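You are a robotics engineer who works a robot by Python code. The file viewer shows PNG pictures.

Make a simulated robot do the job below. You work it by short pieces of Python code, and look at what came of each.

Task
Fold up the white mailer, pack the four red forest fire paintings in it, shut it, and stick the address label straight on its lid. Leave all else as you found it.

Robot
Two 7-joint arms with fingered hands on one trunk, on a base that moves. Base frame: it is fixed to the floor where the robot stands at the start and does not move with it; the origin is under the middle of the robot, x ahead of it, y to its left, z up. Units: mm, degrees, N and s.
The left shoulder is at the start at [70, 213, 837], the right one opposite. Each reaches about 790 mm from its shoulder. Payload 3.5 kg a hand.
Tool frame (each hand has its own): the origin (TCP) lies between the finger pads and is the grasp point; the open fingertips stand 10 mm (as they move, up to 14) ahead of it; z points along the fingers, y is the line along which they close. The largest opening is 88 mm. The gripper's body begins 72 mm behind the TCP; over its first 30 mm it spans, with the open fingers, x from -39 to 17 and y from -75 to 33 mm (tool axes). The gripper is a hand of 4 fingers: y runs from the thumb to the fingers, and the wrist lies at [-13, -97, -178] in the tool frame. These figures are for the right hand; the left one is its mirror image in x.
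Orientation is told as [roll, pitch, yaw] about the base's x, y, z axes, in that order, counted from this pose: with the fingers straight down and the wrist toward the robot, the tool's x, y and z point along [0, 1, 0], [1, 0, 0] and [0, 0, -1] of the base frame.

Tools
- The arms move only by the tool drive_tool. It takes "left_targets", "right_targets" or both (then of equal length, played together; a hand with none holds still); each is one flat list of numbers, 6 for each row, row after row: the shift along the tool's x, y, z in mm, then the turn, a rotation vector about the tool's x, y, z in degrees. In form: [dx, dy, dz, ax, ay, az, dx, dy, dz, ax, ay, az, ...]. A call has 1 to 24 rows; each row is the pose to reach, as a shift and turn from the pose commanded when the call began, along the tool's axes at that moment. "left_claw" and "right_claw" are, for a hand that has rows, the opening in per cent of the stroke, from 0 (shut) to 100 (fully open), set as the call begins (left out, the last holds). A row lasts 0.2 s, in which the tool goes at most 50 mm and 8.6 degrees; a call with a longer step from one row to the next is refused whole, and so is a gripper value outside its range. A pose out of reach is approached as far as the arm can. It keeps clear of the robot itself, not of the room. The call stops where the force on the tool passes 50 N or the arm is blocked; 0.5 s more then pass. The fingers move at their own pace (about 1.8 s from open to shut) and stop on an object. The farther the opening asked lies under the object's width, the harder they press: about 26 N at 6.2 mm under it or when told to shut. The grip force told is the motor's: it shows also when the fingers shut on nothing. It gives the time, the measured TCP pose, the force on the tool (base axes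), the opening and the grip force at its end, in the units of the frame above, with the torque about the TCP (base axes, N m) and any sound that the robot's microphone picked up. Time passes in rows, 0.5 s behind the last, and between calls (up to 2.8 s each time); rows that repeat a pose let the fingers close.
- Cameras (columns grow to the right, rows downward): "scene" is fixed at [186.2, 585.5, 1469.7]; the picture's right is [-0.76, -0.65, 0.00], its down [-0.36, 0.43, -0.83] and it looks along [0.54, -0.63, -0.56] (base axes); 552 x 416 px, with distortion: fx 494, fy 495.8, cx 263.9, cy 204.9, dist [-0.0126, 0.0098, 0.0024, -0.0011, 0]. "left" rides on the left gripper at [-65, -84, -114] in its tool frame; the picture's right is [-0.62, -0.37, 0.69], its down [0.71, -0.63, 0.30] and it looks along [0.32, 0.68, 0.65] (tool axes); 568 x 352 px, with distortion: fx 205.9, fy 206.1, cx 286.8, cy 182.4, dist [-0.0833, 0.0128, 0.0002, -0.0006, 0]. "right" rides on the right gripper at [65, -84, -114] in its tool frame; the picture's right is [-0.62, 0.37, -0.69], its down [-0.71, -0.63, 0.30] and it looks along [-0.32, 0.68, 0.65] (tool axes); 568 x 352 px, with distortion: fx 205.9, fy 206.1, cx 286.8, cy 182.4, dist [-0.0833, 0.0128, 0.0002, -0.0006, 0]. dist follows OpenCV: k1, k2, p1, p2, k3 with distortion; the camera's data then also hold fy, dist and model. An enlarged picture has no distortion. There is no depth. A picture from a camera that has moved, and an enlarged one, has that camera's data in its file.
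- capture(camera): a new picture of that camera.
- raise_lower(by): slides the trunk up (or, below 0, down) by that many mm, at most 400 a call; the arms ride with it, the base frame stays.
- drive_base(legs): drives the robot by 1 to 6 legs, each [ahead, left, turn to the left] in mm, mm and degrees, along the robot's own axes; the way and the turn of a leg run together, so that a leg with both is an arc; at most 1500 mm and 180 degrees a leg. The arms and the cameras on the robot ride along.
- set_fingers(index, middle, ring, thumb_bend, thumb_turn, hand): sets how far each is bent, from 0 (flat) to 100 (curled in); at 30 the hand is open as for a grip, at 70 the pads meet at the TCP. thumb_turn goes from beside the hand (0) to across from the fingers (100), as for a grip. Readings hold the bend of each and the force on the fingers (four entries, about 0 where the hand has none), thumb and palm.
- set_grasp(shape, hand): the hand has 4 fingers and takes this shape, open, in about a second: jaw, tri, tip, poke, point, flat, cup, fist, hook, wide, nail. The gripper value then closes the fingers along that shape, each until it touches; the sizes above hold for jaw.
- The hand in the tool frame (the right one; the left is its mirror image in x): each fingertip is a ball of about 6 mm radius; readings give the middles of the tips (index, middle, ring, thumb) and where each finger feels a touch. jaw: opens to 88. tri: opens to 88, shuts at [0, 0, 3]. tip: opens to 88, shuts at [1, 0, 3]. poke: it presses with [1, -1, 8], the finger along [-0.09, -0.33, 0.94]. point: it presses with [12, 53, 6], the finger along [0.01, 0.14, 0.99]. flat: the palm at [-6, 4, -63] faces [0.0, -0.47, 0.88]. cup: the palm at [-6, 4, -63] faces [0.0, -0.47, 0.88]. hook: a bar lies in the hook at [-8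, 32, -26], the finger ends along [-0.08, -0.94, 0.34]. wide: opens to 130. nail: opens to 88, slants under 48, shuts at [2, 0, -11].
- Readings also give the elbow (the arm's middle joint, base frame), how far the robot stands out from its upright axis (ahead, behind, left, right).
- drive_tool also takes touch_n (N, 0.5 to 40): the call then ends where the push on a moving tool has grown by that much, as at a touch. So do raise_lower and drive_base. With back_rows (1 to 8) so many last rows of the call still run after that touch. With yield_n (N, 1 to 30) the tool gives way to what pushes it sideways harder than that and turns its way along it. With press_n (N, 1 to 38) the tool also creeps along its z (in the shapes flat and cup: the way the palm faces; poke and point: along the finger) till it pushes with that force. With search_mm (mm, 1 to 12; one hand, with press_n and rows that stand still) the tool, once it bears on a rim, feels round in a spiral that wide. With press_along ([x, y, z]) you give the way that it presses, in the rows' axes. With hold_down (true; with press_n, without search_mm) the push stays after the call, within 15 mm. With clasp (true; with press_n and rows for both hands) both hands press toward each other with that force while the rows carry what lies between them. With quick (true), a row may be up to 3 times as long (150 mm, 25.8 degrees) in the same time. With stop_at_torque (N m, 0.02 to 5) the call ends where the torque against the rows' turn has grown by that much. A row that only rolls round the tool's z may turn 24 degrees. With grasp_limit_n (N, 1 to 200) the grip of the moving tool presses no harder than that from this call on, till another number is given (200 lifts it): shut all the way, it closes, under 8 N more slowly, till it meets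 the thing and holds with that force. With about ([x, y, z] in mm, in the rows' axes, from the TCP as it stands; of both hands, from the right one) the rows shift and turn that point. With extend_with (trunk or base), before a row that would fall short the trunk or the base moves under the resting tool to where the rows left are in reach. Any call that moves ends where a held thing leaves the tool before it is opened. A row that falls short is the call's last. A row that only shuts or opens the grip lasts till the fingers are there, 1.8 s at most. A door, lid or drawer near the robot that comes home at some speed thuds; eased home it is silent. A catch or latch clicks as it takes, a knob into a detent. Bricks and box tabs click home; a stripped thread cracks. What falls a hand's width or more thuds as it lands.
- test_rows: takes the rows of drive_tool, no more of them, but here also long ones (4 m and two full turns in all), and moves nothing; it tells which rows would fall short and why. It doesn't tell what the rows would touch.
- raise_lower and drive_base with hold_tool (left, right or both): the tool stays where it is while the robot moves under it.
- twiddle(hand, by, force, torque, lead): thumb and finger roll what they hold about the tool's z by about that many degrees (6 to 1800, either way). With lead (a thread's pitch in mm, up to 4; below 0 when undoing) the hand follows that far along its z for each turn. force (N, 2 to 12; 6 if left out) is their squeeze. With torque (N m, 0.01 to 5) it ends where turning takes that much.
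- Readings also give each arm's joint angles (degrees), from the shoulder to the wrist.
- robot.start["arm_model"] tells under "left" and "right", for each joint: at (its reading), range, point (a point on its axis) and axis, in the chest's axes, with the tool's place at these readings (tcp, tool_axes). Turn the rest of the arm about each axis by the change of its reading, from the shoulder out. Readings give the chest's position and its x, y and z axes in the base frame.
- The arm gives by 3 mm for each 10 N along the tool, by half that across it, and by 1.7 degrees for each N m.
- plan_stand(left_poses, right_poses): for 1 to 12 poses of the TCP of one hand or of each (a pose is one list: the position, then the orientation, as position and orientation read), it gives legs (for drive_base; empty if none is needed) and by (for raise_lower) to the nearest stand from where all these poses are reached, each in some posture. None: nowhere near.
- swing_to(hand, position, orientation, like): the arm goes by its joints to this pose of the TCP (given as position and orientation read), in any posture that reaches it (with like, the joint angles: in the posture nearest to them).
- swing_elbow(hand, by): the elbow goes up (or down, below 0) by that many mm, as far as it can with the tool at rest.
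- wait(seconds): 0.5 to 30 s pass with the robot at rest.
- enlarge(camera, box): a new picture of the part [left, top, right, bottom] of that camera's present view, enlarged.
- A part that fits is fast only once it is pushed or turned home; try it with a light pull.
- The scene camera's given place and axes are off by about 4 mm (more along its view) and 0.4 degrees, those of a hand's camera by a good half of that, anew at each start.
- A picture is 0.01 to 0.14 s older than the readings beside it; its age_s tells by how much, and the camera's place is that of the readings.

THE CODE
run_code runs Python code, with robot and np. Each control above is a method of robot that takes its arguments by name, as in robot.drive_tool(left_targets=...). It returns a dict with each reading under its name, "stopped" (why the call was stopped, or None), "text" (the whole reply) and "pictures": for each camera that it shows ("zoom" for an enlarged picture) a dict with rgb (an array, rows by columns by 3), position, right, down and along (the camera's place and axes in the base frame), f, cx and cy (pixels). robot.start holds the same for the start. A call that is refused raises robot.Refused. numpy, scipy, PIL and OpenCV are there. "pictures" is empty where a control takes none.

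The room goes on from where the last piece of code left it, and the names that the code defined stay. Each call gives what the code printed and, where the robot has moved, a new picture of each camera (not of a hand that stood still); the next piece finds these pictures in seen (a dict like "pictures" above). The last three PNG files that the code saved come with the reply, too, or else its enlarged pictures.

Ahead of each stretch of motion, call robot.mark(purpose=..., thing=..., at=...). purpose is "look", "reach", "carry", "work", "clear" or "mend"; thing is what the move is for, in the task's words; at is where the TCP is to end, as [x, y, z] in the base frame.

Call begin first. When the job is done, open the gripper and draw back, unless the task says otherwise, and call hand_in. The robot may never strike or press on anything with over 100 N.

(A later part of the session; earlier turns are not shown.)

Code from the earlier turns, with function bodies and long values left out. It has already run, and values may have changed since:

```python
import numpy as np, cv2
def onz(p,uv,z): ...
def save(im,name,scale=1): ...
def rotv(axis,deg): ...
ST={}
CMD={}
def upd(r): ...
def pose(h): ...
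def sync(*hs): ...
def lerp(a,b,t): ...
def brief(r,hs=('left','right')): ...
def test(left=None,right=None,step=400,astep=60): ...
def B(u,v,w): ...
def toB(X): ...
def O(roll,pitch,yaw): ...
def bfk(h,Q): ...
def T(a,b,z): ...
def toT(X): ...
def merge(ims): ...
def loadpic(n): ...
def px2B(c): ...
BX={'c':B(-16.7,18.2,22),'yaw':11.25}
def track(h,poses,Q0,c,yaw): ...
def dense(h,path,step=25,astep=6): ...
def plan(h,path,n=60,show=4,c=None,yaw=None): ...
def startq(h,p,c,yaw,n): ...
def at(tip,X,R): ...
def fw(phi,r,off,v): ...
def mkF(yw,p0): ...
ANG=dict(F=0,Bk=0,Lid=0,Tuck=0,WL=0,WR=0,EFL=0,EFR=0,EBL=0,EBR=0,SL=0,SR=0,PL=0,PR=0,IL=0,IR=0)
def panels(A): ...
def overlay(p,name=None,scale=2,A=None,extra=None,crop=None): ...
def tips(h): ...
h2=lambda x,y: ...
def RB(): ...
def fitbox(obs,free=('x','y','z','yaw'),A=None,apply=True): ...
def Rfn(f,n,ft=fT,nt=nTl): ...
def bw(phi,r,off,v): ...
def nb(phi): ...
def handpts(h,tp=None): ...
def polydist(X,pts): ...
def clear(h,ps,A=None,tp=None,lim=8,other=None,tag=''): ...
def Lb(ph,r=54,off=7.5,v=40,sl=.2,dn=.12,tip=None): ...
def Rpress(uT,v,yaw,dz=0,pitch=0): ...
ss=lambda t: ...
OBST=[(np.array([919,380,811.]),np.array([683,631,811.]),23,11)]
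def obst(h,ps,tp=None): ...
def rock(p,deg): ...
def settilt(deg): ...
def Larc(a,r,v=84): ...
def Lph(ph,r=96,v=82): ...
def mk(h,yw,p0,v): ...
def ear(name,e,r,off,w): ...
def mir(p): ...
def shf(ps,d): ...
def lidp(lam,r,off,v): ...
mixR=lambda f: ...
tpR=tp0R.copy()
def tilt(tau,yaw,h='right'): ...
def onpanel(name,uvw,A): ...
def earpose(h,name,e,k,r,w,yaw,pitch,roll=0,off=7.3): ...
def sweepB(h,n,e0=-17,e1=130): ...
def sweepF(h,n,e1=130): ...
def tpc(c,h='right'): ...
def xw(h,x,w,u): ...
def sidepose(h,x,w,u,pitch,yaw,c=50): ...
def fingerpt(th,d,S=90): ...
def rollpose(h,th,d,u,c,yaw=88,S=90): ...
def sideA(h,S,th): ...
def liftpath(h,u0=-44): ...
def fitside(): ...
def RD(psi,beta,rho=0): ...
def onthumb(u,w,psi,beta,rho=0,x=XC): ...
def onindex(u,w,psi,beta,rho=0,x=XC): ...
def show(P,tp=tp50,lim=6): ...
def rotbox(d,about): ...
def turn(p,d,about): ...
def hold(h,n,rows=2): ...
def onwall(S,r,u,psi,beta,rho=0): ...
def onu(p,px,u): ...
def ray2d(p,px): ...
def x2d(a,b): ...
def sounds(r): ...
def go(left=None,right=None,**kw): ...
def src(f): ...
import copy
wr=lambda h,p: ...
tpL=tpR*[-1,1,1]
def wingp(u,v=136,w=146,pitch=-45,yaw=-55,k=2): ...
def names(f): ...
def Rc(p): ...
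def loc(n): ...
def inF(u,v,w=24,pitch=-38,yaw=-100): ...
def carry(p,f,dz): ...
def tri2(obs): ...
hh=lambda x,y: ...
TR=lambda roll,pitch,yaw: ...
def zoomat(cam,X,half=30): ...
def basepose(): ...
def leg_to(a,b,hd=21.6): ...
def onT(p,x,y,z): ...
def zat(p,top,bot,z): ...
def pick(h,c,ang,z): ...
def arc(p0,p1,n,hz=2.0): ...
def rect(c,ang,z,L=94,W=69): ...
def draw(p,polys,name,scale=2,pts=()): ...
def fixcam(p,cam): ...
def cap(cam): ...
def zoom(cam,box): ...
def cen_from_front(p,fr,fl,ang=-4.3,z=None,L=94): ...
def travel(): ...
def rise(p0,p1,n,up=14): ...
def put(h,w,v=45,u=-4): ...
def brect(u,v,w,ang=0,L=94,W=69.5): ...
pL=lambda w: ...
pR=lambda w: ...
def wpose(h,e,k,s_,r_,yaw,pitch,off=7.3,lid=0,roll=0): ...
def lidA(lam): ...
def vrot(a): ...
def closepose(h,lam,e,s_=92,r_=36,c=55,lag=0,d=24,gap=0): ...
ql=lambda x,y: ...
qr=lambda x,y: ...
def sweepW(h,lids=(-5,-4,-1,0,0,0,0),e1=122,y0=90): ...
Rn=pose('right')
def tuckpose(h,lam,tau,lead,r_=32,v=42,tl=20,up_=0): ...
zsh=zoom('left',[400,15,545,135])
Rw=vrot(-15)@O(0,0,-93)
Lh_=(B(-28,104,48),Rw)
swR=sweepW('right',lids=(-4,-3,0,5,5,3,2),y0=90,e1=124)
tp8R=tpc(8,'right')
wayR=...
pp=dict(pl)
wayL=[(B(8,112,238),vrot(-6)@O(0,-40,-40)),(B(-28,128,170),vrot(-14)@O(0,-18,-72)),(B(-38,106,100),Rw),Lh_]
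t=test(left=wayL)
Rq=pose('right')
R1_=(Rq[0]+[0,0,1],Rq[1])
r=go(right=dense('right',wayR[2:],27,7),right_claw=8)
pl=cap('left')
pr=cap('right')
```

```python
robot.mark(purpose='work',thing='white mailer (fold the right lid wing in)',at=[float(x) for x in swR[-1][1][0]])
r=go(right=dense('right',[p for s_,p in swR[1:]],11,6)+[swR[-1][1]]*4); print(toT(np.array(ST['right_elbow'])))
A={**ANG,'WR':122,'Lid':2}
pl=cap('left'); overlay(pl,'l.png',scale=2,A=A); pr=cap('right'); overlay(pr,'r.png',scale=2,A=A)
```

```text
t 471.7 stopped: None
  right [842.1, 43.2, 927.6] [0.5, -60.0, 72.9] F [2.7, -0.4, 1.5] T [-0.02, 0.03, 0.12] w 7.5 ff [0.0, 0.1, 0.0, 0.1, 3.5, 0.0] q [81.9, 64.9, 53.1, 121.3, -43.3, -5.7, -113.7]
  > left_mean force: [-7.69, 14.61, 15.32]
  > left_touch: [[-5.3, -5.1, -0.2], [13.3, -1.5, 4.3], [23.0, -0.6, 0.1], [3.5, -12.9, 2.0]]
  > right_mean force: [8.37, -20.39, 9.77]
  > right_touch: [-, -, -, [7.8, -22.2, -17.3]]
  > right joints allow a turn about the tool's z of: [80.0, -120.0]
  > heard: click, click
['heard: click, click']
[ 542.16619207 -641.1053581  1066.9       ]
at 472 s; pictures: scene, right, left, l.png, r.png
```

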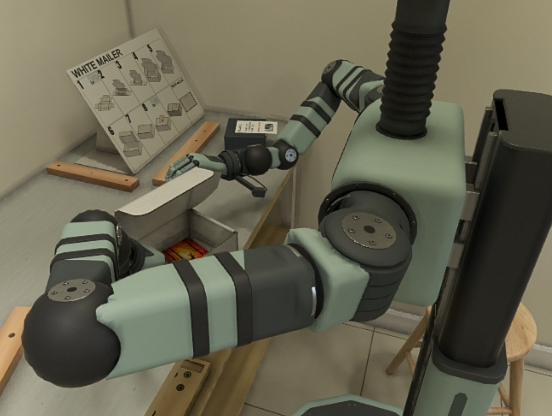

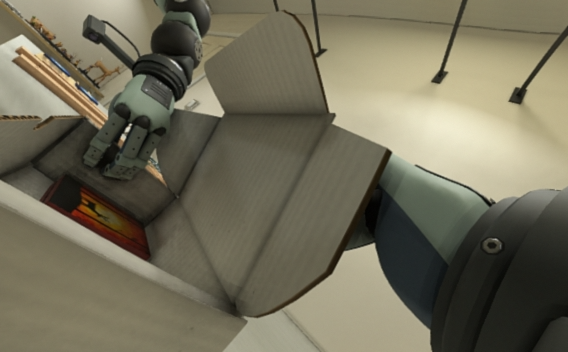

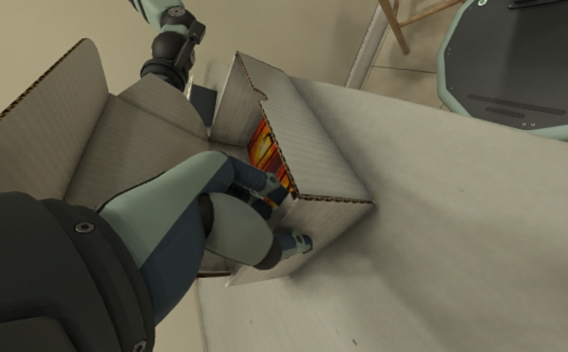

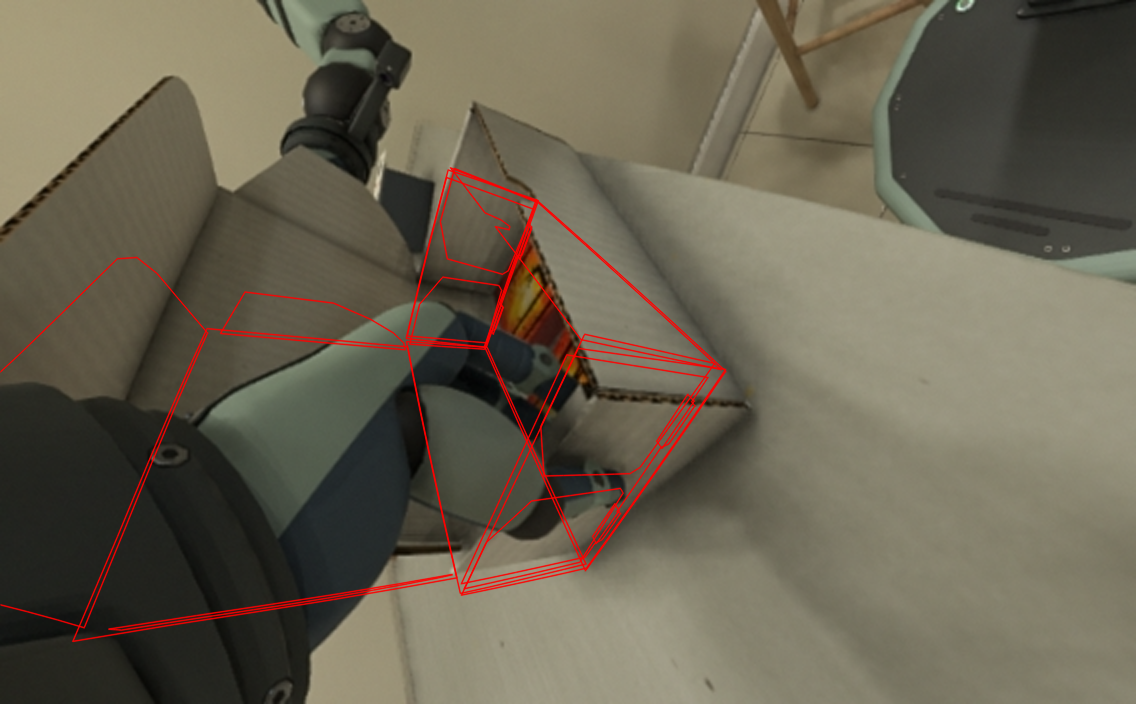

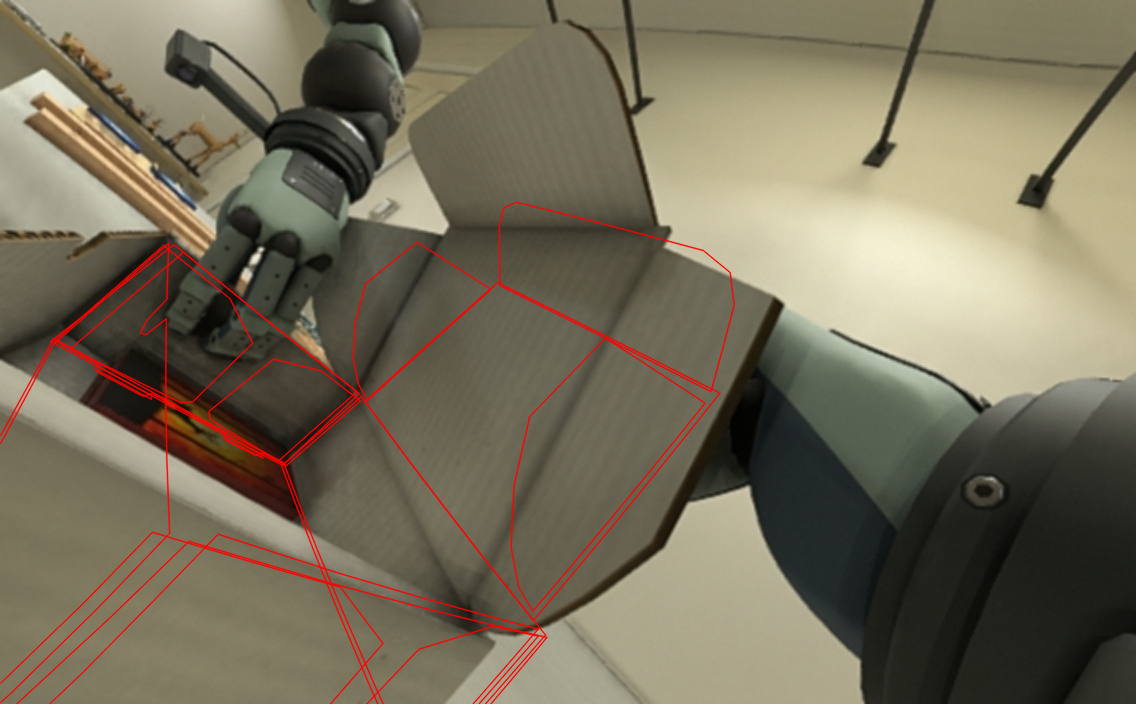

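```python
brief(r); print(ST['left_contact_force'],ST['left_finger forces'],ST.get('left_still pressing with'),r.get('left_still pressing with'),toB(pose('left')[0]))
z=zoom('scene',[90,130,270,290]); save(z['rgb'],'s.png',2); save(pl['rgb'],'l.png',2); save(pr['rgb'],'r.png',2)
```

```text
t 471.7 stopped: None
  left [751.0, 212.1, 842.4] [16.0, 1.0, -79.7] F [-4.3, 5.5, 15.0] T [0.14, -0.13, -0.01] w 4.1 ff [9.8, 7.4, 5.2, 0.0, 27.5, 0.3] q [99.7, 47.8, 69.9, 113.6, 37.5, -10.4, -127.7]
  right [842.1, 43.2, 927.6] [0.5, -60.0, 72.9] F [2.7, -0.4, 1.5] T [-0.02, 0.03, 0.12] w 7.5 ff [0.0, 0.1, 0.0, 0.1, 3.5, 0.0] q [81.9, 64.9, 53.1, 121.3, -43.3, -5.7, -113.7]
  > left_mean force: [-7.69, 14.61, 15.32]
  > left_touch: [[-5.3, -5.1, -0.2], [13.3, -1.5, 4.3], [23.0, -0.6, 0.1], [3.5, -12.9, 2.0]]
  > right_mean force: [8.37, -20.39, 9.77]
  > right_touch: [-, -, -, [7.8, -22.2, -17.3]]
  > right joints allow a turn about the tool's z of: [80.0, -120.0]
  > heard: click, click
[-4.3, 5.5, 15.0] [9.8, 7.4, 5.2, 0.0, 27.5, 0.3] 18 18 [-26.78931164 104.4384988   39.60001   ]
at 472 s; pictures: s.png, l.png, r.png
```

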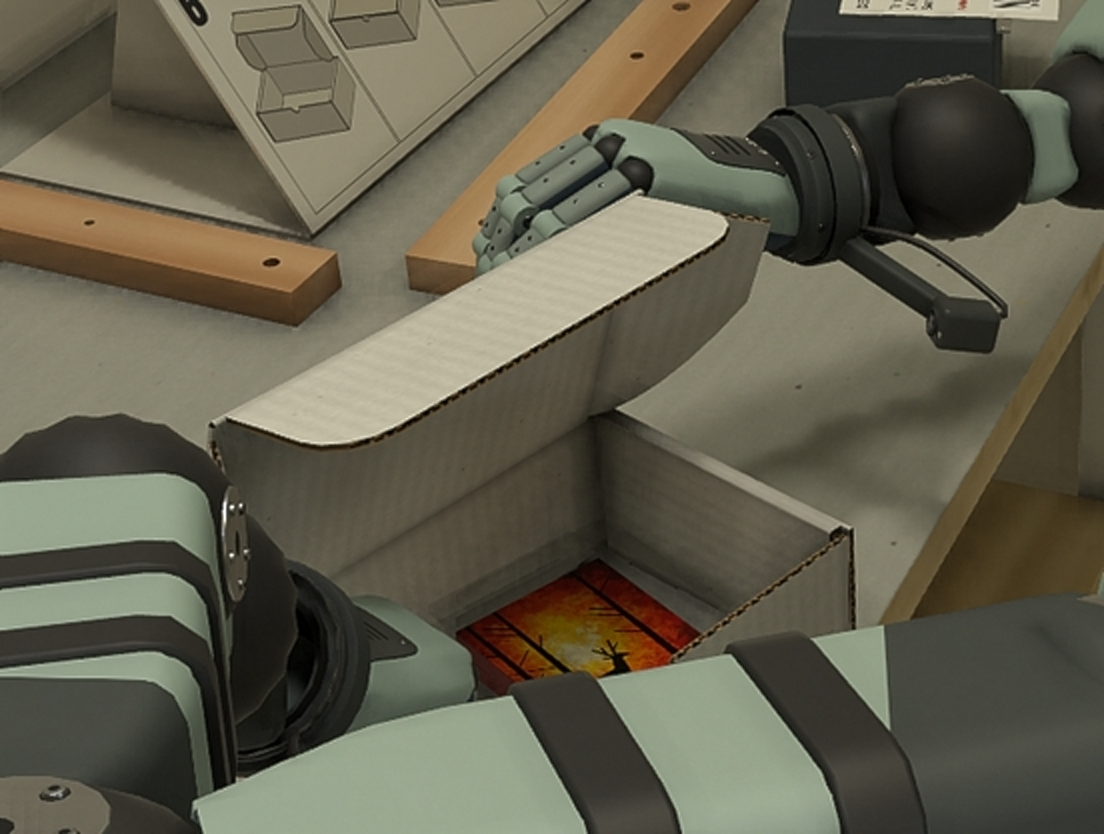

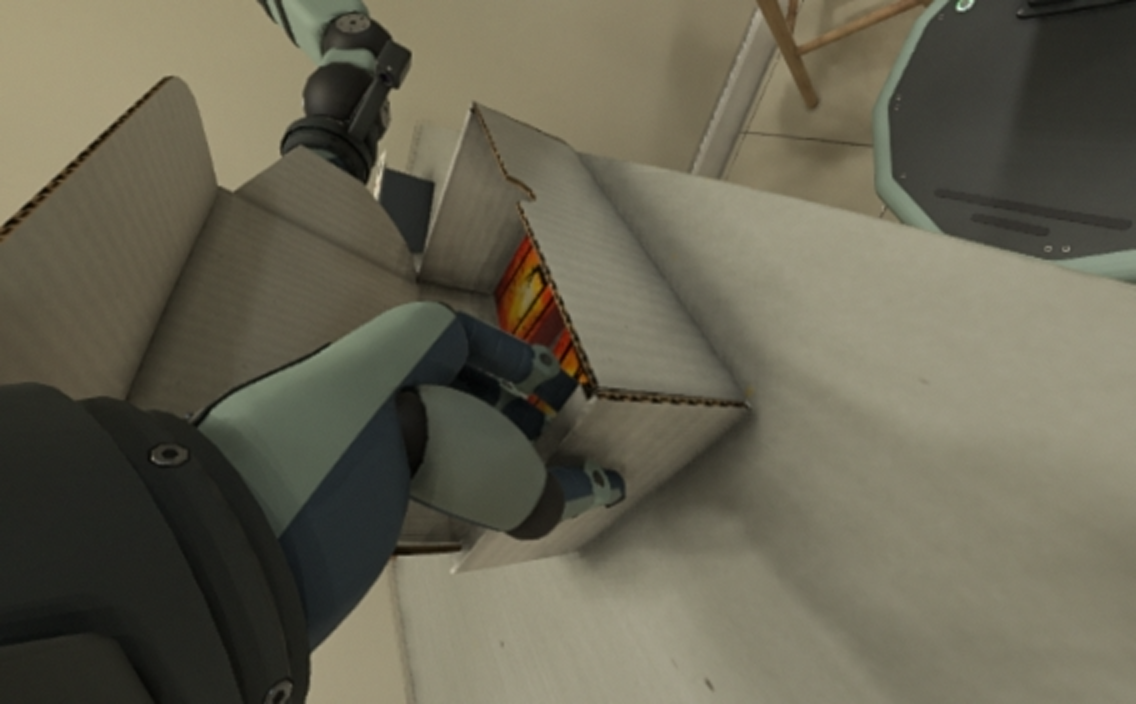

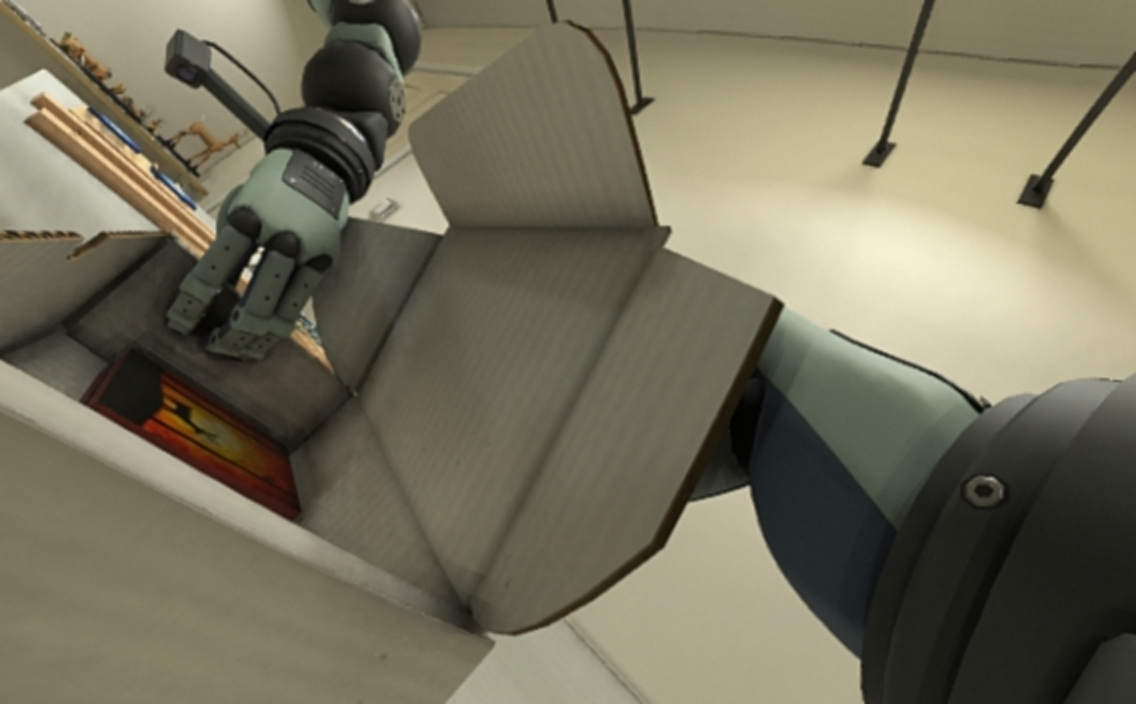

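```python
BXpre=copy.deepcopy(BX); ANGpre=dict(ANG)
obs=[(pl,'F',(-135,-104.5),hh(473,103)),(pl,'floor',(-69,-107,-2),hh(578,152)),(pl,'F',(-135,104.5),hh(595,390)),(pl,'SL',(-67.5,107.5,-2),hh(749,405)),(pl,'SL',(67.5,176.3,-2),hh(455,573)),(pl,'SL',(67.5,107.5,-2),hh(578,553)),
(pl,'Bk',(135.5,-100),hh(418,278)),(pl,'Lid',(265,-96.8),hh(219,187)),(pl,'WR',(238,-156),hh(302,146)),(pl,'WR',(192,-156),hh(366,186)),
(pr,'F',(-135,104.5),hh(165,235)),(pr,'Bk',(135.5,100),hh(356,394)),(pr,'Bk',(135.5,-100),hh(472,610)),(pr,'Lid',(265,96.8),hh(450,228)),(pr,'Lid',(265,-96.8),hh(669,228)),(pr,'WR',(238,-156),hh(780,301)),(pr,'WR',(192,-156),hh(661,546)),(pr,'WL',(238,156),hh(347,218)),(pr,'SR',(67.5,-176.3,-2),hh(494,643)),(pr,'Tuck',[(329,72),(329,-72)],hh(480,72))]
d=fitbox(obs,free=('x','y','z','yaw','pitch','roll','F','Bk','Lid','WL','WR','Tuck','SL'))
overlay(pl,'l.png',scale=2); overlay(pr,'r.png',scale=2)
print('R tips',toB(tips('right')).round(),'L tips',toB(tips('left')).round())
print([B(u,v,-2.7).round(1) for u in(-68,68) for v in(-108,108)])
clear('right',pose('right'),tp=tp8R,lim=10); clear('left',pose('left'),tp=tpc(8,'left'),lim=6)
```

```text
{'x': 778.8, 'y': 118.1, 'z': 803.2, 'yaw': 1.1, 'pitch': -0.1, 'roll': 0.2, 'F': 86.3, 'Bk': 95.4, 'Lid': 14.2, 'WL': 61.8, 'WR': 19.6, 'Tuck': 79.7, 'SL': 91.8} res [2.4 4.3 3.2 3.  0.2 1.1 3.3 1.8 2.1 1.4 3.3 0.6 1.8 0.6 1.1 0.6 1.1 1.5
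 2.5 0. ]
R tips [[ 60. -62. 138.]
 [ 73. -71. 131.]
 [ 86. -78. 133.]
 [ 59. -79. 113.]] L tips [[-32.  95.  38.]
 [-15.  95.  41.]
 [ -4.  94.  46.]
 [-24. 111.  38.]]
[array([712.8,   8.8, 800.1]), array([708.8, 224.8, 800.8]), array([848.8,  11.4, 800.2]), array([844.7, 227.3, 801. ])]
 {'Lid:thumb2': 5, 'WR:thumb1': 5, 'WR:thumb2': 6, 'Lid:index1': 10}
 {'SL:thumb2': -8, 'EFL:thumb2': -6, 'WL:palm': -3, 'IL:thumb2': -3, 'SL:thumb1': 0, 'IL:thumb1': 2, 'EFL:thumb1': 3, 'WL:flange': 4, 'IL:ring2': 5}
at 472 s; pictures: l.png, r.png
```

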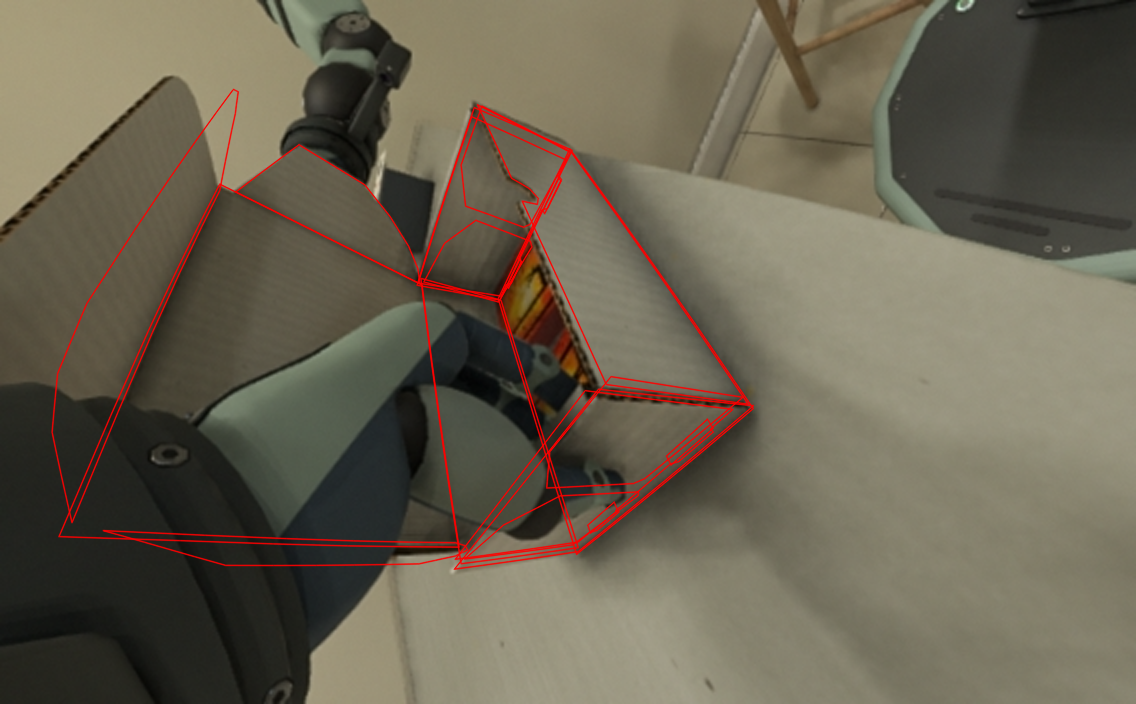

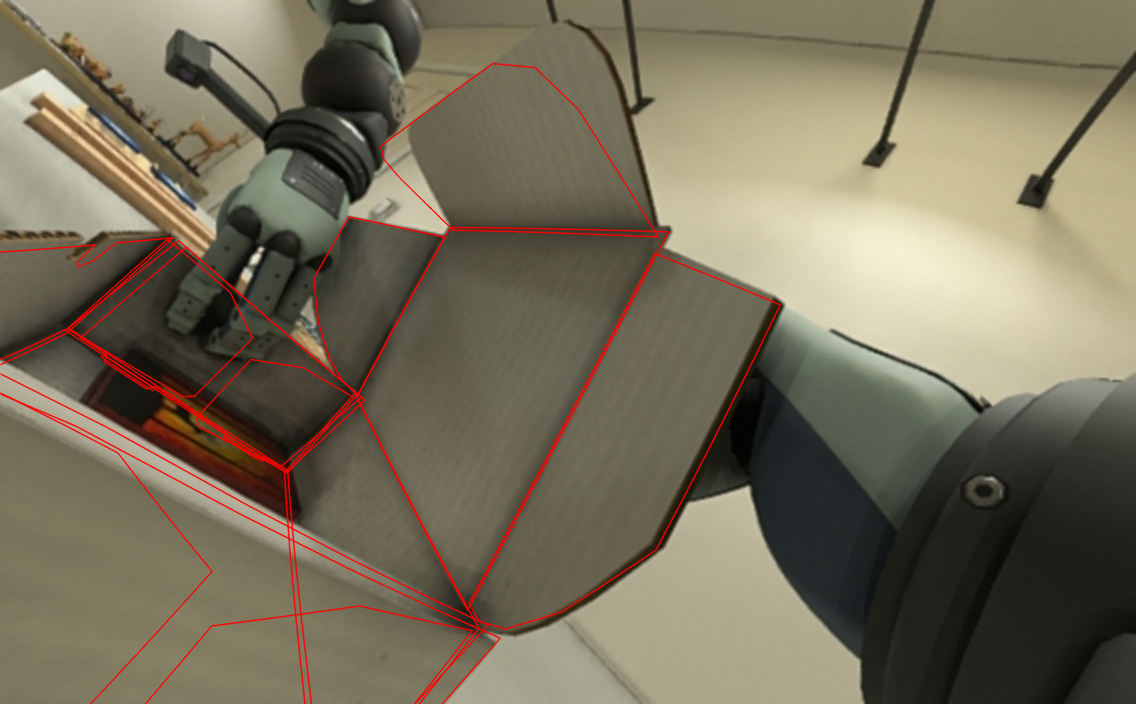

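```python
ANG.update({'Tuck':59,'SL':90}); BX['pitch']=0; BX['roll']=0; BX['c'][2]=802.8
Rq=pose('right'); b0=toB(Rq[0]); print(b0)
def frontp(u,v=-84,w=38,pitch=-32,yaw=70): return at(tp8R[2],B(u,v,w),O(0,pitch,yaw))
wayR=[(B(b0[0]+16,b0[1]-14,b0[2]),O(0,-60,74)),(B(b0[0]+24,-150,125),O(0,-58,80)),(B(55,-196,118),O(0,-52,84)),(B(-20,-190,92),O(0,-42,80)),frontp(-98,-140,52),frontp(-92)]
for i,p in enumerate(dense('right',wayR,25,7)): clear('right',p,A={**ANG,'Bk':90,'Lid':10,'WR':15},tp=tp8R,lim=14,other=(pose('left'),tpL),tag='%d %s'%(i,obst('right',p,tp8R)))
pv=B(-24,103,0); P0=frontp(-77.5); clear('right',P0,tp=tp8R,lim=20)
push=[turn(P0,d_,pv) for d_ in(0,5,10,15,20)]
t=test(right=wayR+push); print(t['text'][:200]); print(toT(push[-1][0]))
```

```text
[ 61.89827595 -76.04462112 124.8       ]
0 (99, '') {'WR:palm': 5, 'WR:thumb1': 6, 'Lid:index2': 7, 'Lid:index1': 7, 'WR:index2': 7, 'WR:index1': 7, 'Lid:thumb2': 9, 'WR:thumb2': 10}
1 (99, '') {}
2 (99, '') {}
3 (99, '') {}
4 (99, '') {}
5 (99, '') {}
6 (99, '') {}
7 (99, '') {}
8 (99, '') {}
9 (99, '') {}
10 (99, '') {}
11 (99, '') {}
12 (99, '') {}
13 (99, '') {}
14 (99, '') {}
15 (99, '') {}
16 (99, '') {}
17 (99, '') {}
18 (99, '') {'F:ring1': 13, 'F:ring2': 13}
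 {'F:ring2': -2, 'F:ring1': 0, 'F:middle2': 11, 'F:middle1': 13, 'EFR:ring2': 13, 'EFR:ring1': 14, 'IR:ring1': 15, 'IR:ring2': 15, 'SR:ring1': 17, 'SR:ring2': 18}
right hand would fall short: row 5, 6, 7, 8 (row 5: joint 4 at its end (1 is at the shoulder); short by 76.0 mm and 9.0 degrees; another posture of the arm reaches the last pose; with extend_with the robot looks for a place from which the rows are in reach)
right fingertips at the last pose, as now bent (base frame): [[741.0, 35.0, 840.0], [756.0, 27.0, 836.0], [770.0, 26.0, 840.0], [746.0, 10.0, 826.0]]
right hand would fall short: row 5, 6, 7, 8 (row 5: joint 4 at its end (1 is at the shoulder); short by 76.0 mm and 9.0 degrees; another posture of the arm reaches the last pose; with extend_with the 
[ 701.07774425 -258.33551699  835.93541206]
at 472 s; pictures: scene
```

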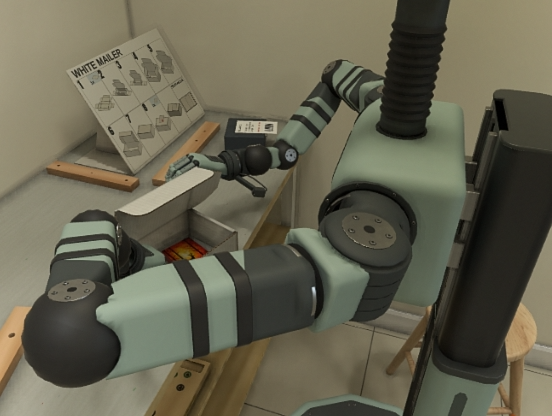

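```python
RwR=vrot(-12)@O(0,0,94); Rh_=(B(-30,-104,48),RwR)
wayR=wayR[:2]+[(B(55,-196,120),O(0,-48,86)),(B(-12,-180,114),vrot(-6)@O(0,-26,92)),(B(-34,-122,100),vrot(-11)@O(0,-6,94)),(B(-33,-105,80),RwR),Rh_]
for i,p in enumerate(dense('right',wayR,25,7)): clear('right',p,A={**ANG,'Bk':92,'Lid':12,'WR':18},tp=tpc(8 if i<6 else 42,'right'),lim=14,other=(pose('left'),tpL),tag='%d %s'%(i,obst('right',p,tp8R)))
t=test(right=wayR); print(t['text'][:200])
```

```text
0 (99, '') {}
1 (99, '') {}
2 (99, '') {}
3 (99, '') {}
4 (99, '') {}
5 (99, '') {}
6 (99, '') {}
7 (99, '') {'WR:index2': 12}
8 (99, '') {'WR:middle2': 6, 'WR:index2': 11, 'WR:middle1': 12}
9 (99, '') {'WR:ring2': 3, 'WR:ring1': 5, 'WR:middle1': 8, 'WR:middle2': 8}
10 (99, '') {'WR:ring1': 8, 'WR:ring2': 8}
11 (99, '') {}
12 (99, '') {}
13 (99, '') {}
14 (99, '') {}
15 (99, '') {}
16 (99, '') {}
17 (99, '') {'SR:thumb2': 12}
every row is in reach
right fingertips at the last pose, as now bent (base frame): [[745.0, 31.0, 843.0], [760.0, 23.0, 848.0], [773.0, 25.0, 854.0], [751.0, 2.0, 846.0]]
every row is in reach
right fingertips at the last pose, as now bent (base frame): [[745.0, 31.0, 843.0], [760.0, 23.0, 848.0], [773.0, 25.0, 854.0], [751.0, 2.0, 846.0]]
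at 472 s; pictures: scene
```

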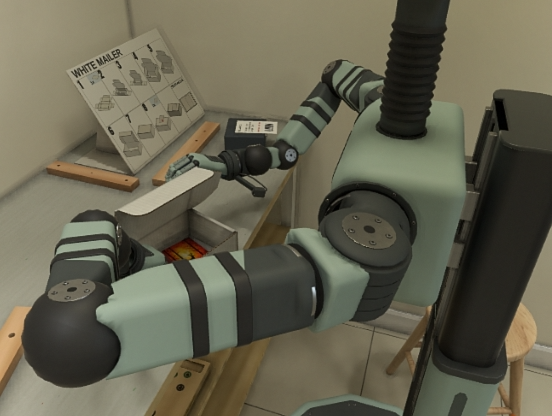

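```python
wayR[2]=(B(52,-200,120),O(0,-48,86)); wayR[3]=(B(-24,-196,112),vrot(-6)@O(0,-26,92))
robot.mark(purpose='mend',thing='white mailer (turned by the slipped fold)',at=[float(x) for x in Rh_[0]])
r=go(right=dense('right',wayR[:4],22,7))
pl=cap('left'); overlay(pl,'l.png',scale=2); pr=cap('right'); overlay(pr,'r.png',scale=2)
```

```text
t 474.5 stopped: None
  right [758.2, -77.8, 912.3] [-6.7, -25.8, 95.7] F [-0.1, 0.1, -0.3] T [-0.01, -0.01, 0.02] w 5.5 ff [0.0, 0.0, 0.0, 0.0, 0.1, 0.0] q [109.6, 95.9, 61.3, 137.1, 27.6, -20.0, -117.3]
  > left_touch: [[-6.2, -4.3, 0.0], [12.4, -1.8, 3.1], [23.8, 0.0, -0.8], [4.1, -12.2, 2.1]]
  > right joints allow a turn about the tool's z of: [20.0, -60.0]
  resync right
at 474 s; pictures: scene, right, l.png, r.png
```

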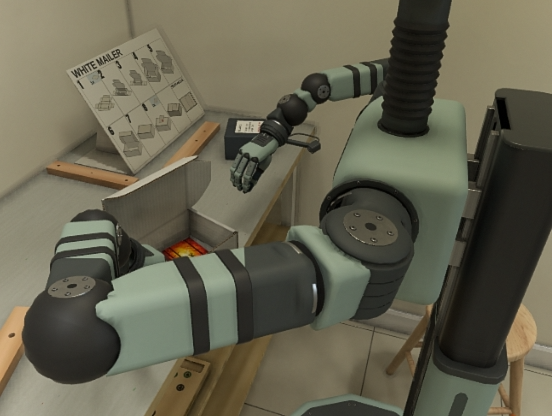

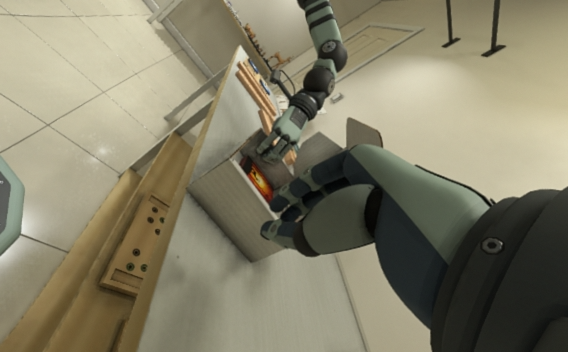

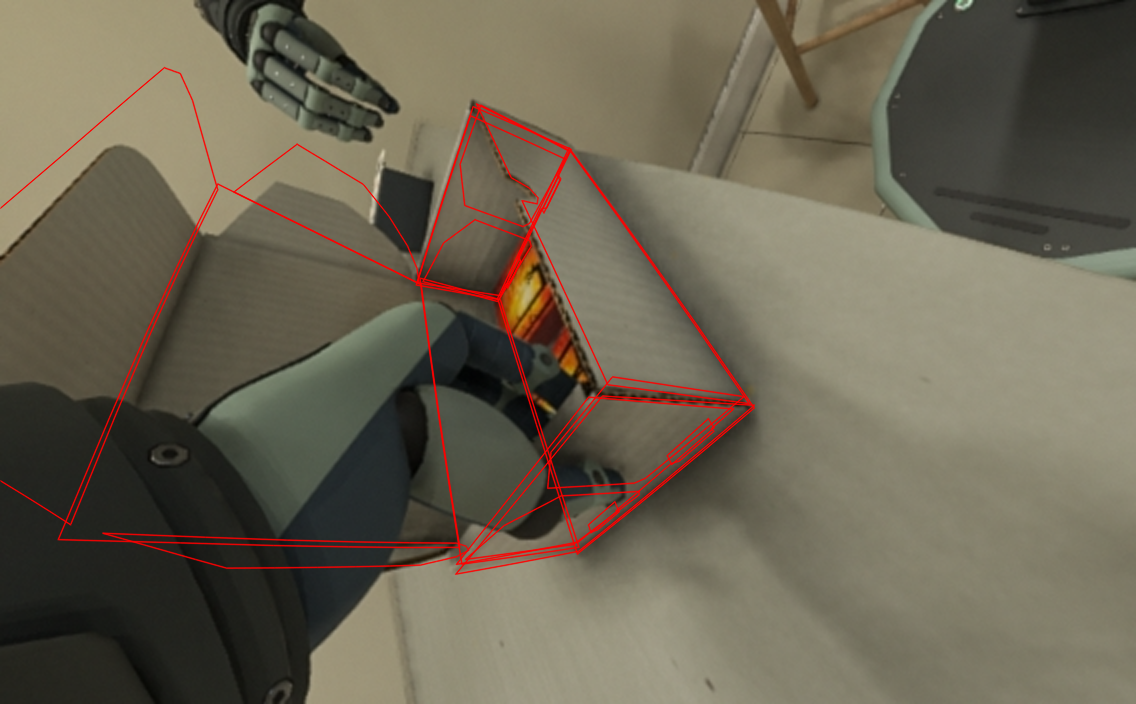

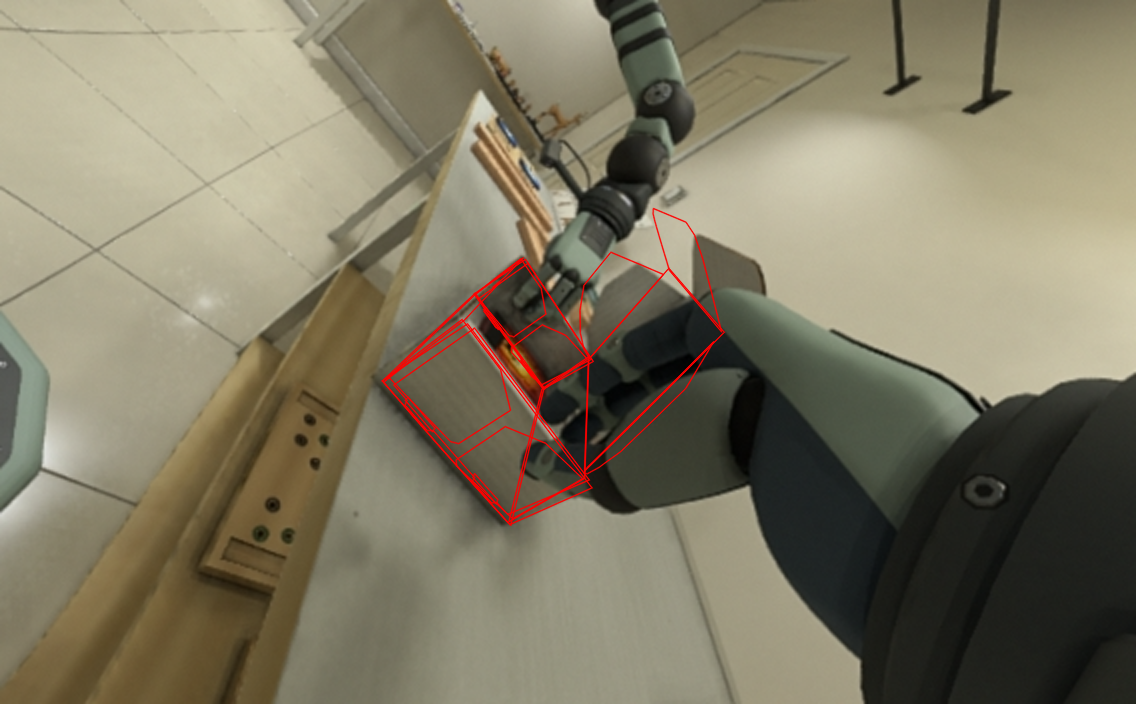

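```python
ANG.update({'Bk':91,'Lid':6,'WR':12})
Rh_=(B(-30,-105.5,48),RwR)
r=go(right=dense('right',[wayR[4],(B(-33,-106,80),RwR),Rh_],22,7),right_claw=40,quiet=True); print(r['right_finger forces'],toB(pose('right')[0]))
r=go(right=[Rh_]*5,right_claw=0,quiet=True); print(r['right_width'],r['right_finger forces'],r['right_contact_force'])
Lq=pose('left'); Rq=pose('right'); c0=BX['c'].copy(); dyaw=21.2-BX['yaw']; c1=T(800,-172,c0[2])
def carry(p,f,dz,dy=None):
    q=turn(p,dyaw*f,c0); Rm=q[1] if dy is None else rotv([0,0,1],dy*f)@p[1]; return (q[0]+(c1-c0)*f+[0,0,dz],Rm)
fs=[(0,2),(.08,3),(.25,3),(.45,3),(.65,3),(.85,3),(.97,2),(1,.3)]
Lp=[carry((Lq[0]+[0,0,1],Lq[1]),f,dz,7) for f,dz in fs]; Rp_=[carry(Rq,f,dz) for f,dz in fs]
t=test(left=[Lp[-1]],right=[Rp_[-1]]); print(t['text'][:30]); print(toT(Lp[-1][0]),toT(Lq[0]),toT(Rp_[-1][0]),toT(Rq[0]))
if 'every row' in t['text'] and r['right_width']<12 and r['right_finger forces'][4]>10:
    CMD['left']=(Lq[0]-[0,0,4.8],Lq[1]); sync('right')
    robot.mark(purpose='mend',thing='white mailer (set it square again)',at=[float(x) for x in Rp_[-1][0]])
    r=go(left=Lp,right=Rp_)
    BX['c']=c1; BX['yaw']=21.2
    r=hold('left',20,4); brief(r,('left',))
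pl=cap('left'); overlay(pl,'l.png',scale=2); pr=cap('right'); overlay(pr,'r.png',scale=2)
```

```text
[0.0, 0.0, 0.1, 0.0, 0.0, 0.1] [ -29.36886139 -105.33283788   49.6       ]
2.7 [11.1, 8.1, 6.2, 0.0, 26.0, 0.0] [-1.5, 0.2, 0.5]
every row is in reach
left fingertips at the last pose, as now bent (base frame): [[742.0, 213.0, 827.0], [758.0, 215.0, 830.0], [771.0, 217.0, 834.0], [748.0, 230.0, 827.0]]
right fingertips at the last pose, as now bent (base frame): [[812.0, 29.0, 851.0], [825.0, 34.0, 853.0], [835.0, 38.0, 857.0], [821.0, 16.0, 852.0]]
every row is in reach
left fin
[774.45511865 -77.1762984  843.2       ] [776.19221568 -79.08934385 841.9       ] [ 768.28671378 -277.4838389   852.3       ] [ 701.49027884 -265.04842707  852.        ]
  off right 3.9 0.3
t 480.9 stopped: None
  left [749.4, 213.2, 843.4] [15.5, 0.8, -72.5] F [0.4, 2.0, 8.1] T [0.05, 0.03, 0.1] w 3.9 ff [14.4, 6.5, 1.7, 0.0, 25.5, 0.1] q [99.5, 49.1, 69.8, 116.8, 36.9, -4.2, -121.0]
  right [819.8, 22.9, 851.4] [-11.7, 0.8, 115.4] F [-1.9, -3.4, -1.1] T [-0.05, -0.03, 0.14] w 2.8 ff [11.3, 7.6, 5.7, 0.1, 26.6, 0.0] q [103.8, 49.9, 66.8, 115.3, 37.9, -11.2, -119.5]
  > left_touch: [[-4.6, 0.3, 1.3], [6.3, -0.9, 1.8], [22.3, -1.6, 0.6], [1.7, -10.2, 1.8]]
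  > right_touch: [[3.0, 4.3, 1.7], [-10.4, 2.8, 2.5], [-22.7, 2.1, 0.6], [-2.0, -6.8, 1.4]]
  > left joints allow a turn about the tool's z of: [100.0, -60.0]
  > right joints allow a turn about the tool's z of: [70.0, -100.0]
t 482.0 stopped: None
  left [748.1, 213.2, 841.0] [15.8, 0.8, -72.6] F [-4.8, 7.1, 19.9] T [0.17, -0.02, 0.03] w 4.0 ff [13.4, 6.3, 2.3, 0.0, 29.6, 0.0] q [99.3, 49.0, 69.5, 116.7, 36.4, -3.9, -121.3]
  > left_mean force: [-2.78, 4.59, 16.68]
  > left_touch: [[-3.3, 0.3, 1.0], [9.9, -0.9, 1.5], [23.1, -2.3, 0.1], [3.2, -10.3, 1.6]]
  > right_mean force: [0.06, -2.67, -1.68]
  > right_touch: [[2.7, 2.8, 1.6], [-10.8, 1.7, 3.4], [-22.3, 0.9, 1.1], [-2.7, -6.7, 3.2]]
  > left joints allow a turn about the tool's z of: [100.0, -70.0]
at 482 s; pictures: scene, right, left, l.png, r.png
```

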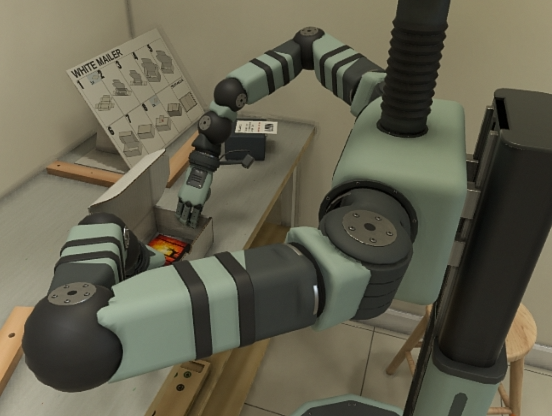

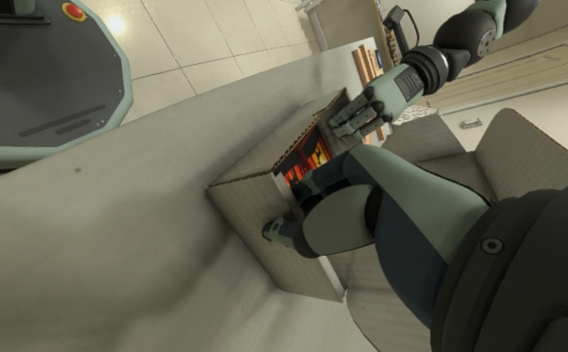

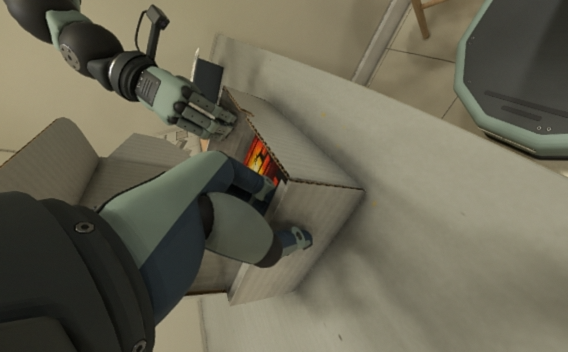

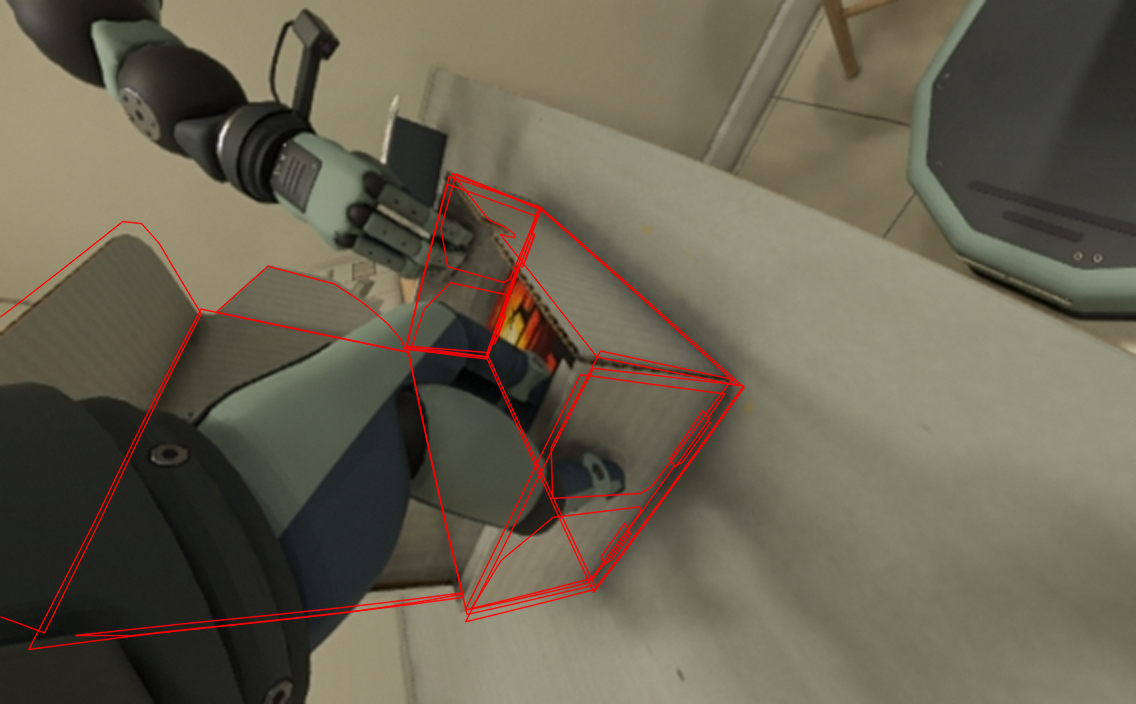

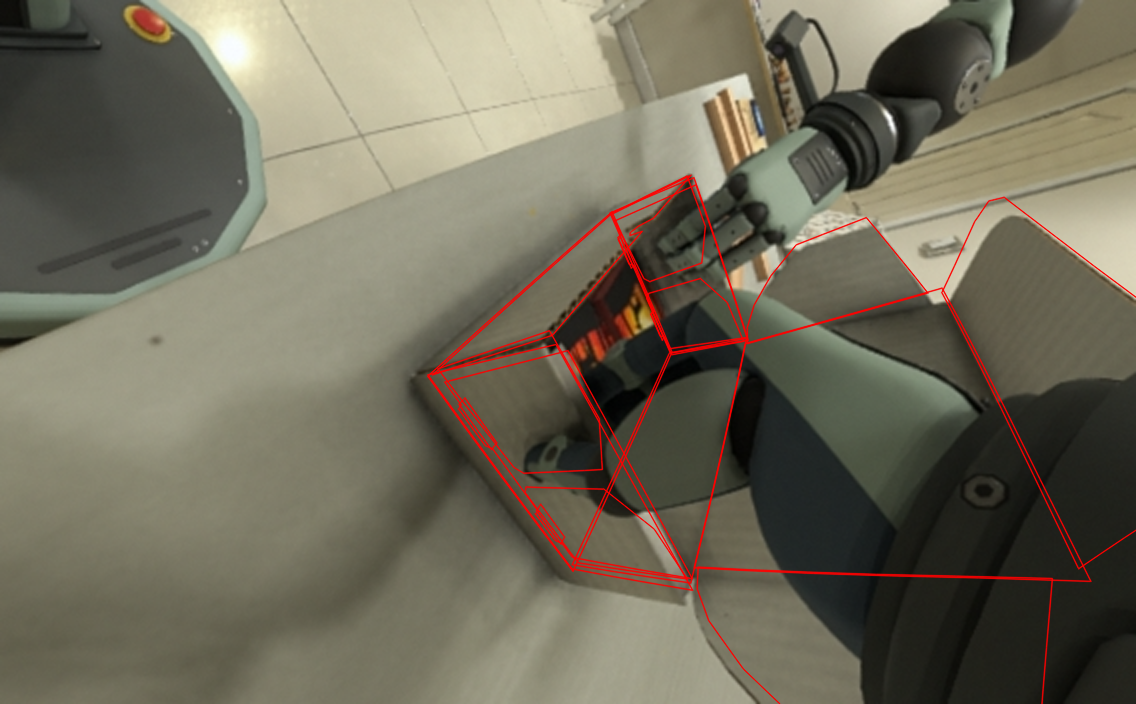

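```python
obs=[(pl,'F',(-135,-104.5),hh(449,176)),(pl,'F',(-135,104.5),hh(580,361)),(pl,'SL',(-67.5,107.5,-2),hh(727,381)),(pl,'SL',(67.5,176.3,-2),hh(459,609)),(pl,'SL',(67.5,107.5,-2),hh(590,584)),(pl,'WR',(238,-156),hh(268,267)),(pl,'Lid',(265,-96.8),hh(199,313)),(pl,'Tuck',[(329,72),(329,-72)],hh(60,283)),
(pr,'SR',(-67.5,-107.5,-2),hh(413,377)),(pr,'F',(-135,-104.5),hh(548,347)),(pr,'SR',(67.5,-176.3,-2),hh(686,604)),(pr,'SR',(67.5,-107.5,-2),hh(567,580)),(pr,'F',(-135,104.5),hh(690,178)),(pr,'WL',(238,156),hh(866,230)),(pr,'Lid',(265,96.8),hh(942,302)),(pr,'WR',[(151,-124),(169,-141)],hh(745,690))]
d=fitbox(obs,free=('x','y','yaw','F','Bk','Lid','WL','WR'))
def wpinch(h,e,lead,lam,s_=80,r_=38,out=0):
    sg=1 if h=='right' else -1; n='WR' if h=='right' else 'WL'
    A={**ANG,n:e,'Lid':lidA(lam)}; X=onpanel(n,(135.5+s_,-sg*(96.8+r_),0),A)
    Rm=vrot(lam)@O(0,-90,sg*90)@rotv([1,0,0],0)
    ax=vrot(lam)@RB()@np.array([-1,0,0.])        # along the wing crease, away from the lid hinge
    Rm=rotv(ax,-sg*(e+lead))@Rm
    P,_=at(np.array([0,0,2.5]),X,Rm); return (P-Rm[:,2]*out,Rm)
lam1=180-ANG['Bk']-ANG['Lid']; print(lam1)
wk=[(ANG['WR'],8,lam1),(30,14,lam1),(55,6,lam1+1),(80,-6,lam1+2),(102,-16,lam1+3),(124,-24,lam1+4)]
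tp3R=tpc(3,'right'); Ln=pose('left')
for e,ld,l in wk:
    p=wpinch('right',e,ld,l); clear('right',p,A={**ANG,'WR':e,'Lid':lidA(l)},tp=tp3R,lim=16,other=(Ln,tpL),tag='e%d tcp %s wrist %s'%(e,toB(p[0]).round(),toB(wr('right',p)).round()))
```

```text
{'x': 808.9, 'y': 129.6, 'yaw': 20.7, 'F': 88.7, 'Bk': 85.9, 'Lid': 11.0, 'WL': 66.8, 'WR': 13.6} res [1.2 1.5 3.9 2.5 0.3 0.6 2.4 1.1 1.8 0.2 0.7 1.1 2.3 1.5 1.3 0.8]
83.1175879781548
e13 tcp [  51. -136.  145.] wrist [-102. -266.  114.] {'WR:index2': -1, 'WR:ring2': -1, 'WR:middle2': 0, 'WR:thumb2': 2, 'WR:index1': 8, 'WR:ring1': 16}
e30 tcp [  40. -131.  144.] wrist [-151. -191.  108.] {'WR:index2': -2, 'WR:ring2': -2, 'WR:middle2': -1, 'WR:thumb2': 2, 'WR:index1': 7, 'WR:ring1': 14, 'WR:middle1': 16}
e55 tcp [  29. -118.  143.] wrist [-172. -120.  109.] {'WR:index2': -1, 'WR:ring2': -1, 'WR:middle2': 0, 'WR:thumb2': 2, 'WR:index1': 9}
e80 tcp [  24. -102.  143.] wrist [-172.  -58.  113.] {'WR:index2': -1, 'WR:middle2': -1, 'WR:ring2': -1, 'WR:thumb2': 2, 'WR:index1': 12, 'WR:thumb1': 15}
e102 tcp [ 26. -86. 144.] wrist [-157.   -2.  119.] {'WR:index2': -1, 'WR:middle2': -1, 'WR:ring2': -1, 'WR:thumb2': -1, 'WR:thumb1': 14, 'WR:index1': 15}
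e124 tcp [ 34. -72. 145.] wrist [-124.   54.  124.] {'WR:thumb2': -4, 'WR:index2': -2, 'WR:middle2': -1, 'WR:ring2': -1, 'WR:thumb1': 13, 'hand:wrist/palm': 14}
at 482 s; pictures: none, as the robot has not moved
```

```python
wk[-1]=(119,-24,lam1+4)
WK=[wpinch('right',*q) for q in wk]
preW=wpinch('right',*wk[0],out=42)
Rq=pose('right'); b0=toB(Rq[0])
rise_=[(Rq[0]+[0,0,dz],Rq[1]) for dz in(0,0,16,42)]
def slerp(a,b,f): return lerp((np.zeros(3),a),(np.zeros(3),b),f)[1]
wayW=[(B(-28,-140,112),slerp(Rq[1],preW[1],.25)),(B(-8,-178,132),slerp(Rq[1],preW[1],.6)),(B(22,-184,143),slerp(Rq[1],preW[1],.9)),preW]
CM=CMD['right']; CMD['right']=rise_[-1]
for i,p in enumerate(dense('right',wayW,25,10)): clear('right',p,tp=tpc(45,'right'),lim=14,other=(Ln,tpL),tag='%d %s'%(i,toT(wr('right',p)).round()))
CMD['right']=CM
t=test(right=rise_[-1:]+wayW+WK); print(t['text'][:300])
```

```text
0 [ 754. -474. 1042.] {}
1 [ 752. -495. 1028.] {}
2 [ 747. -512. 1013.] {}
3 [ 741. -526.  997.] {}
4 [ 733. -537.  982.] {}
5 [ 723. -544.  968.] {}
6 [ 716. -542.  956.] {}
7 [ 708. -538.  945.] {}
8 [ 700. -532.  935.] {}
9 [ 693. -523.  928.] {}
10 [ 685. -513.  922.] {}
11 [ 681. -497.  918.] {}
12 [ 678. -480.  914.] {}
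right hand would fall short: row 10, 11 (row 10: the arm would meet the robot's body; short by 4.0 mm and 88.0 degrees; the last pose is in reach with the trunk moved by -600.0 mm; with extend_with the robot looks for a place from which the rows are in reach)
right fingertips at the last pose, as now bent (base frame): [[871.0, 63.0, 951.0], [872.0, 64.0, 937.0], [871.0, 65.0, 924.0], [867.0, 79.0, 947.0]]
right hand would fall short: row 10, 11 (row 10: the arm would meet the robot's body; short by 4.0 mm and 88.0 degrees; the last pose is in reach with the trunk moved by -600.0 mm; with extend_with the robot looks for a place from which the rows are in reach)
right fingertips at the last pose, as no
at 482 s; pictures: scene
```

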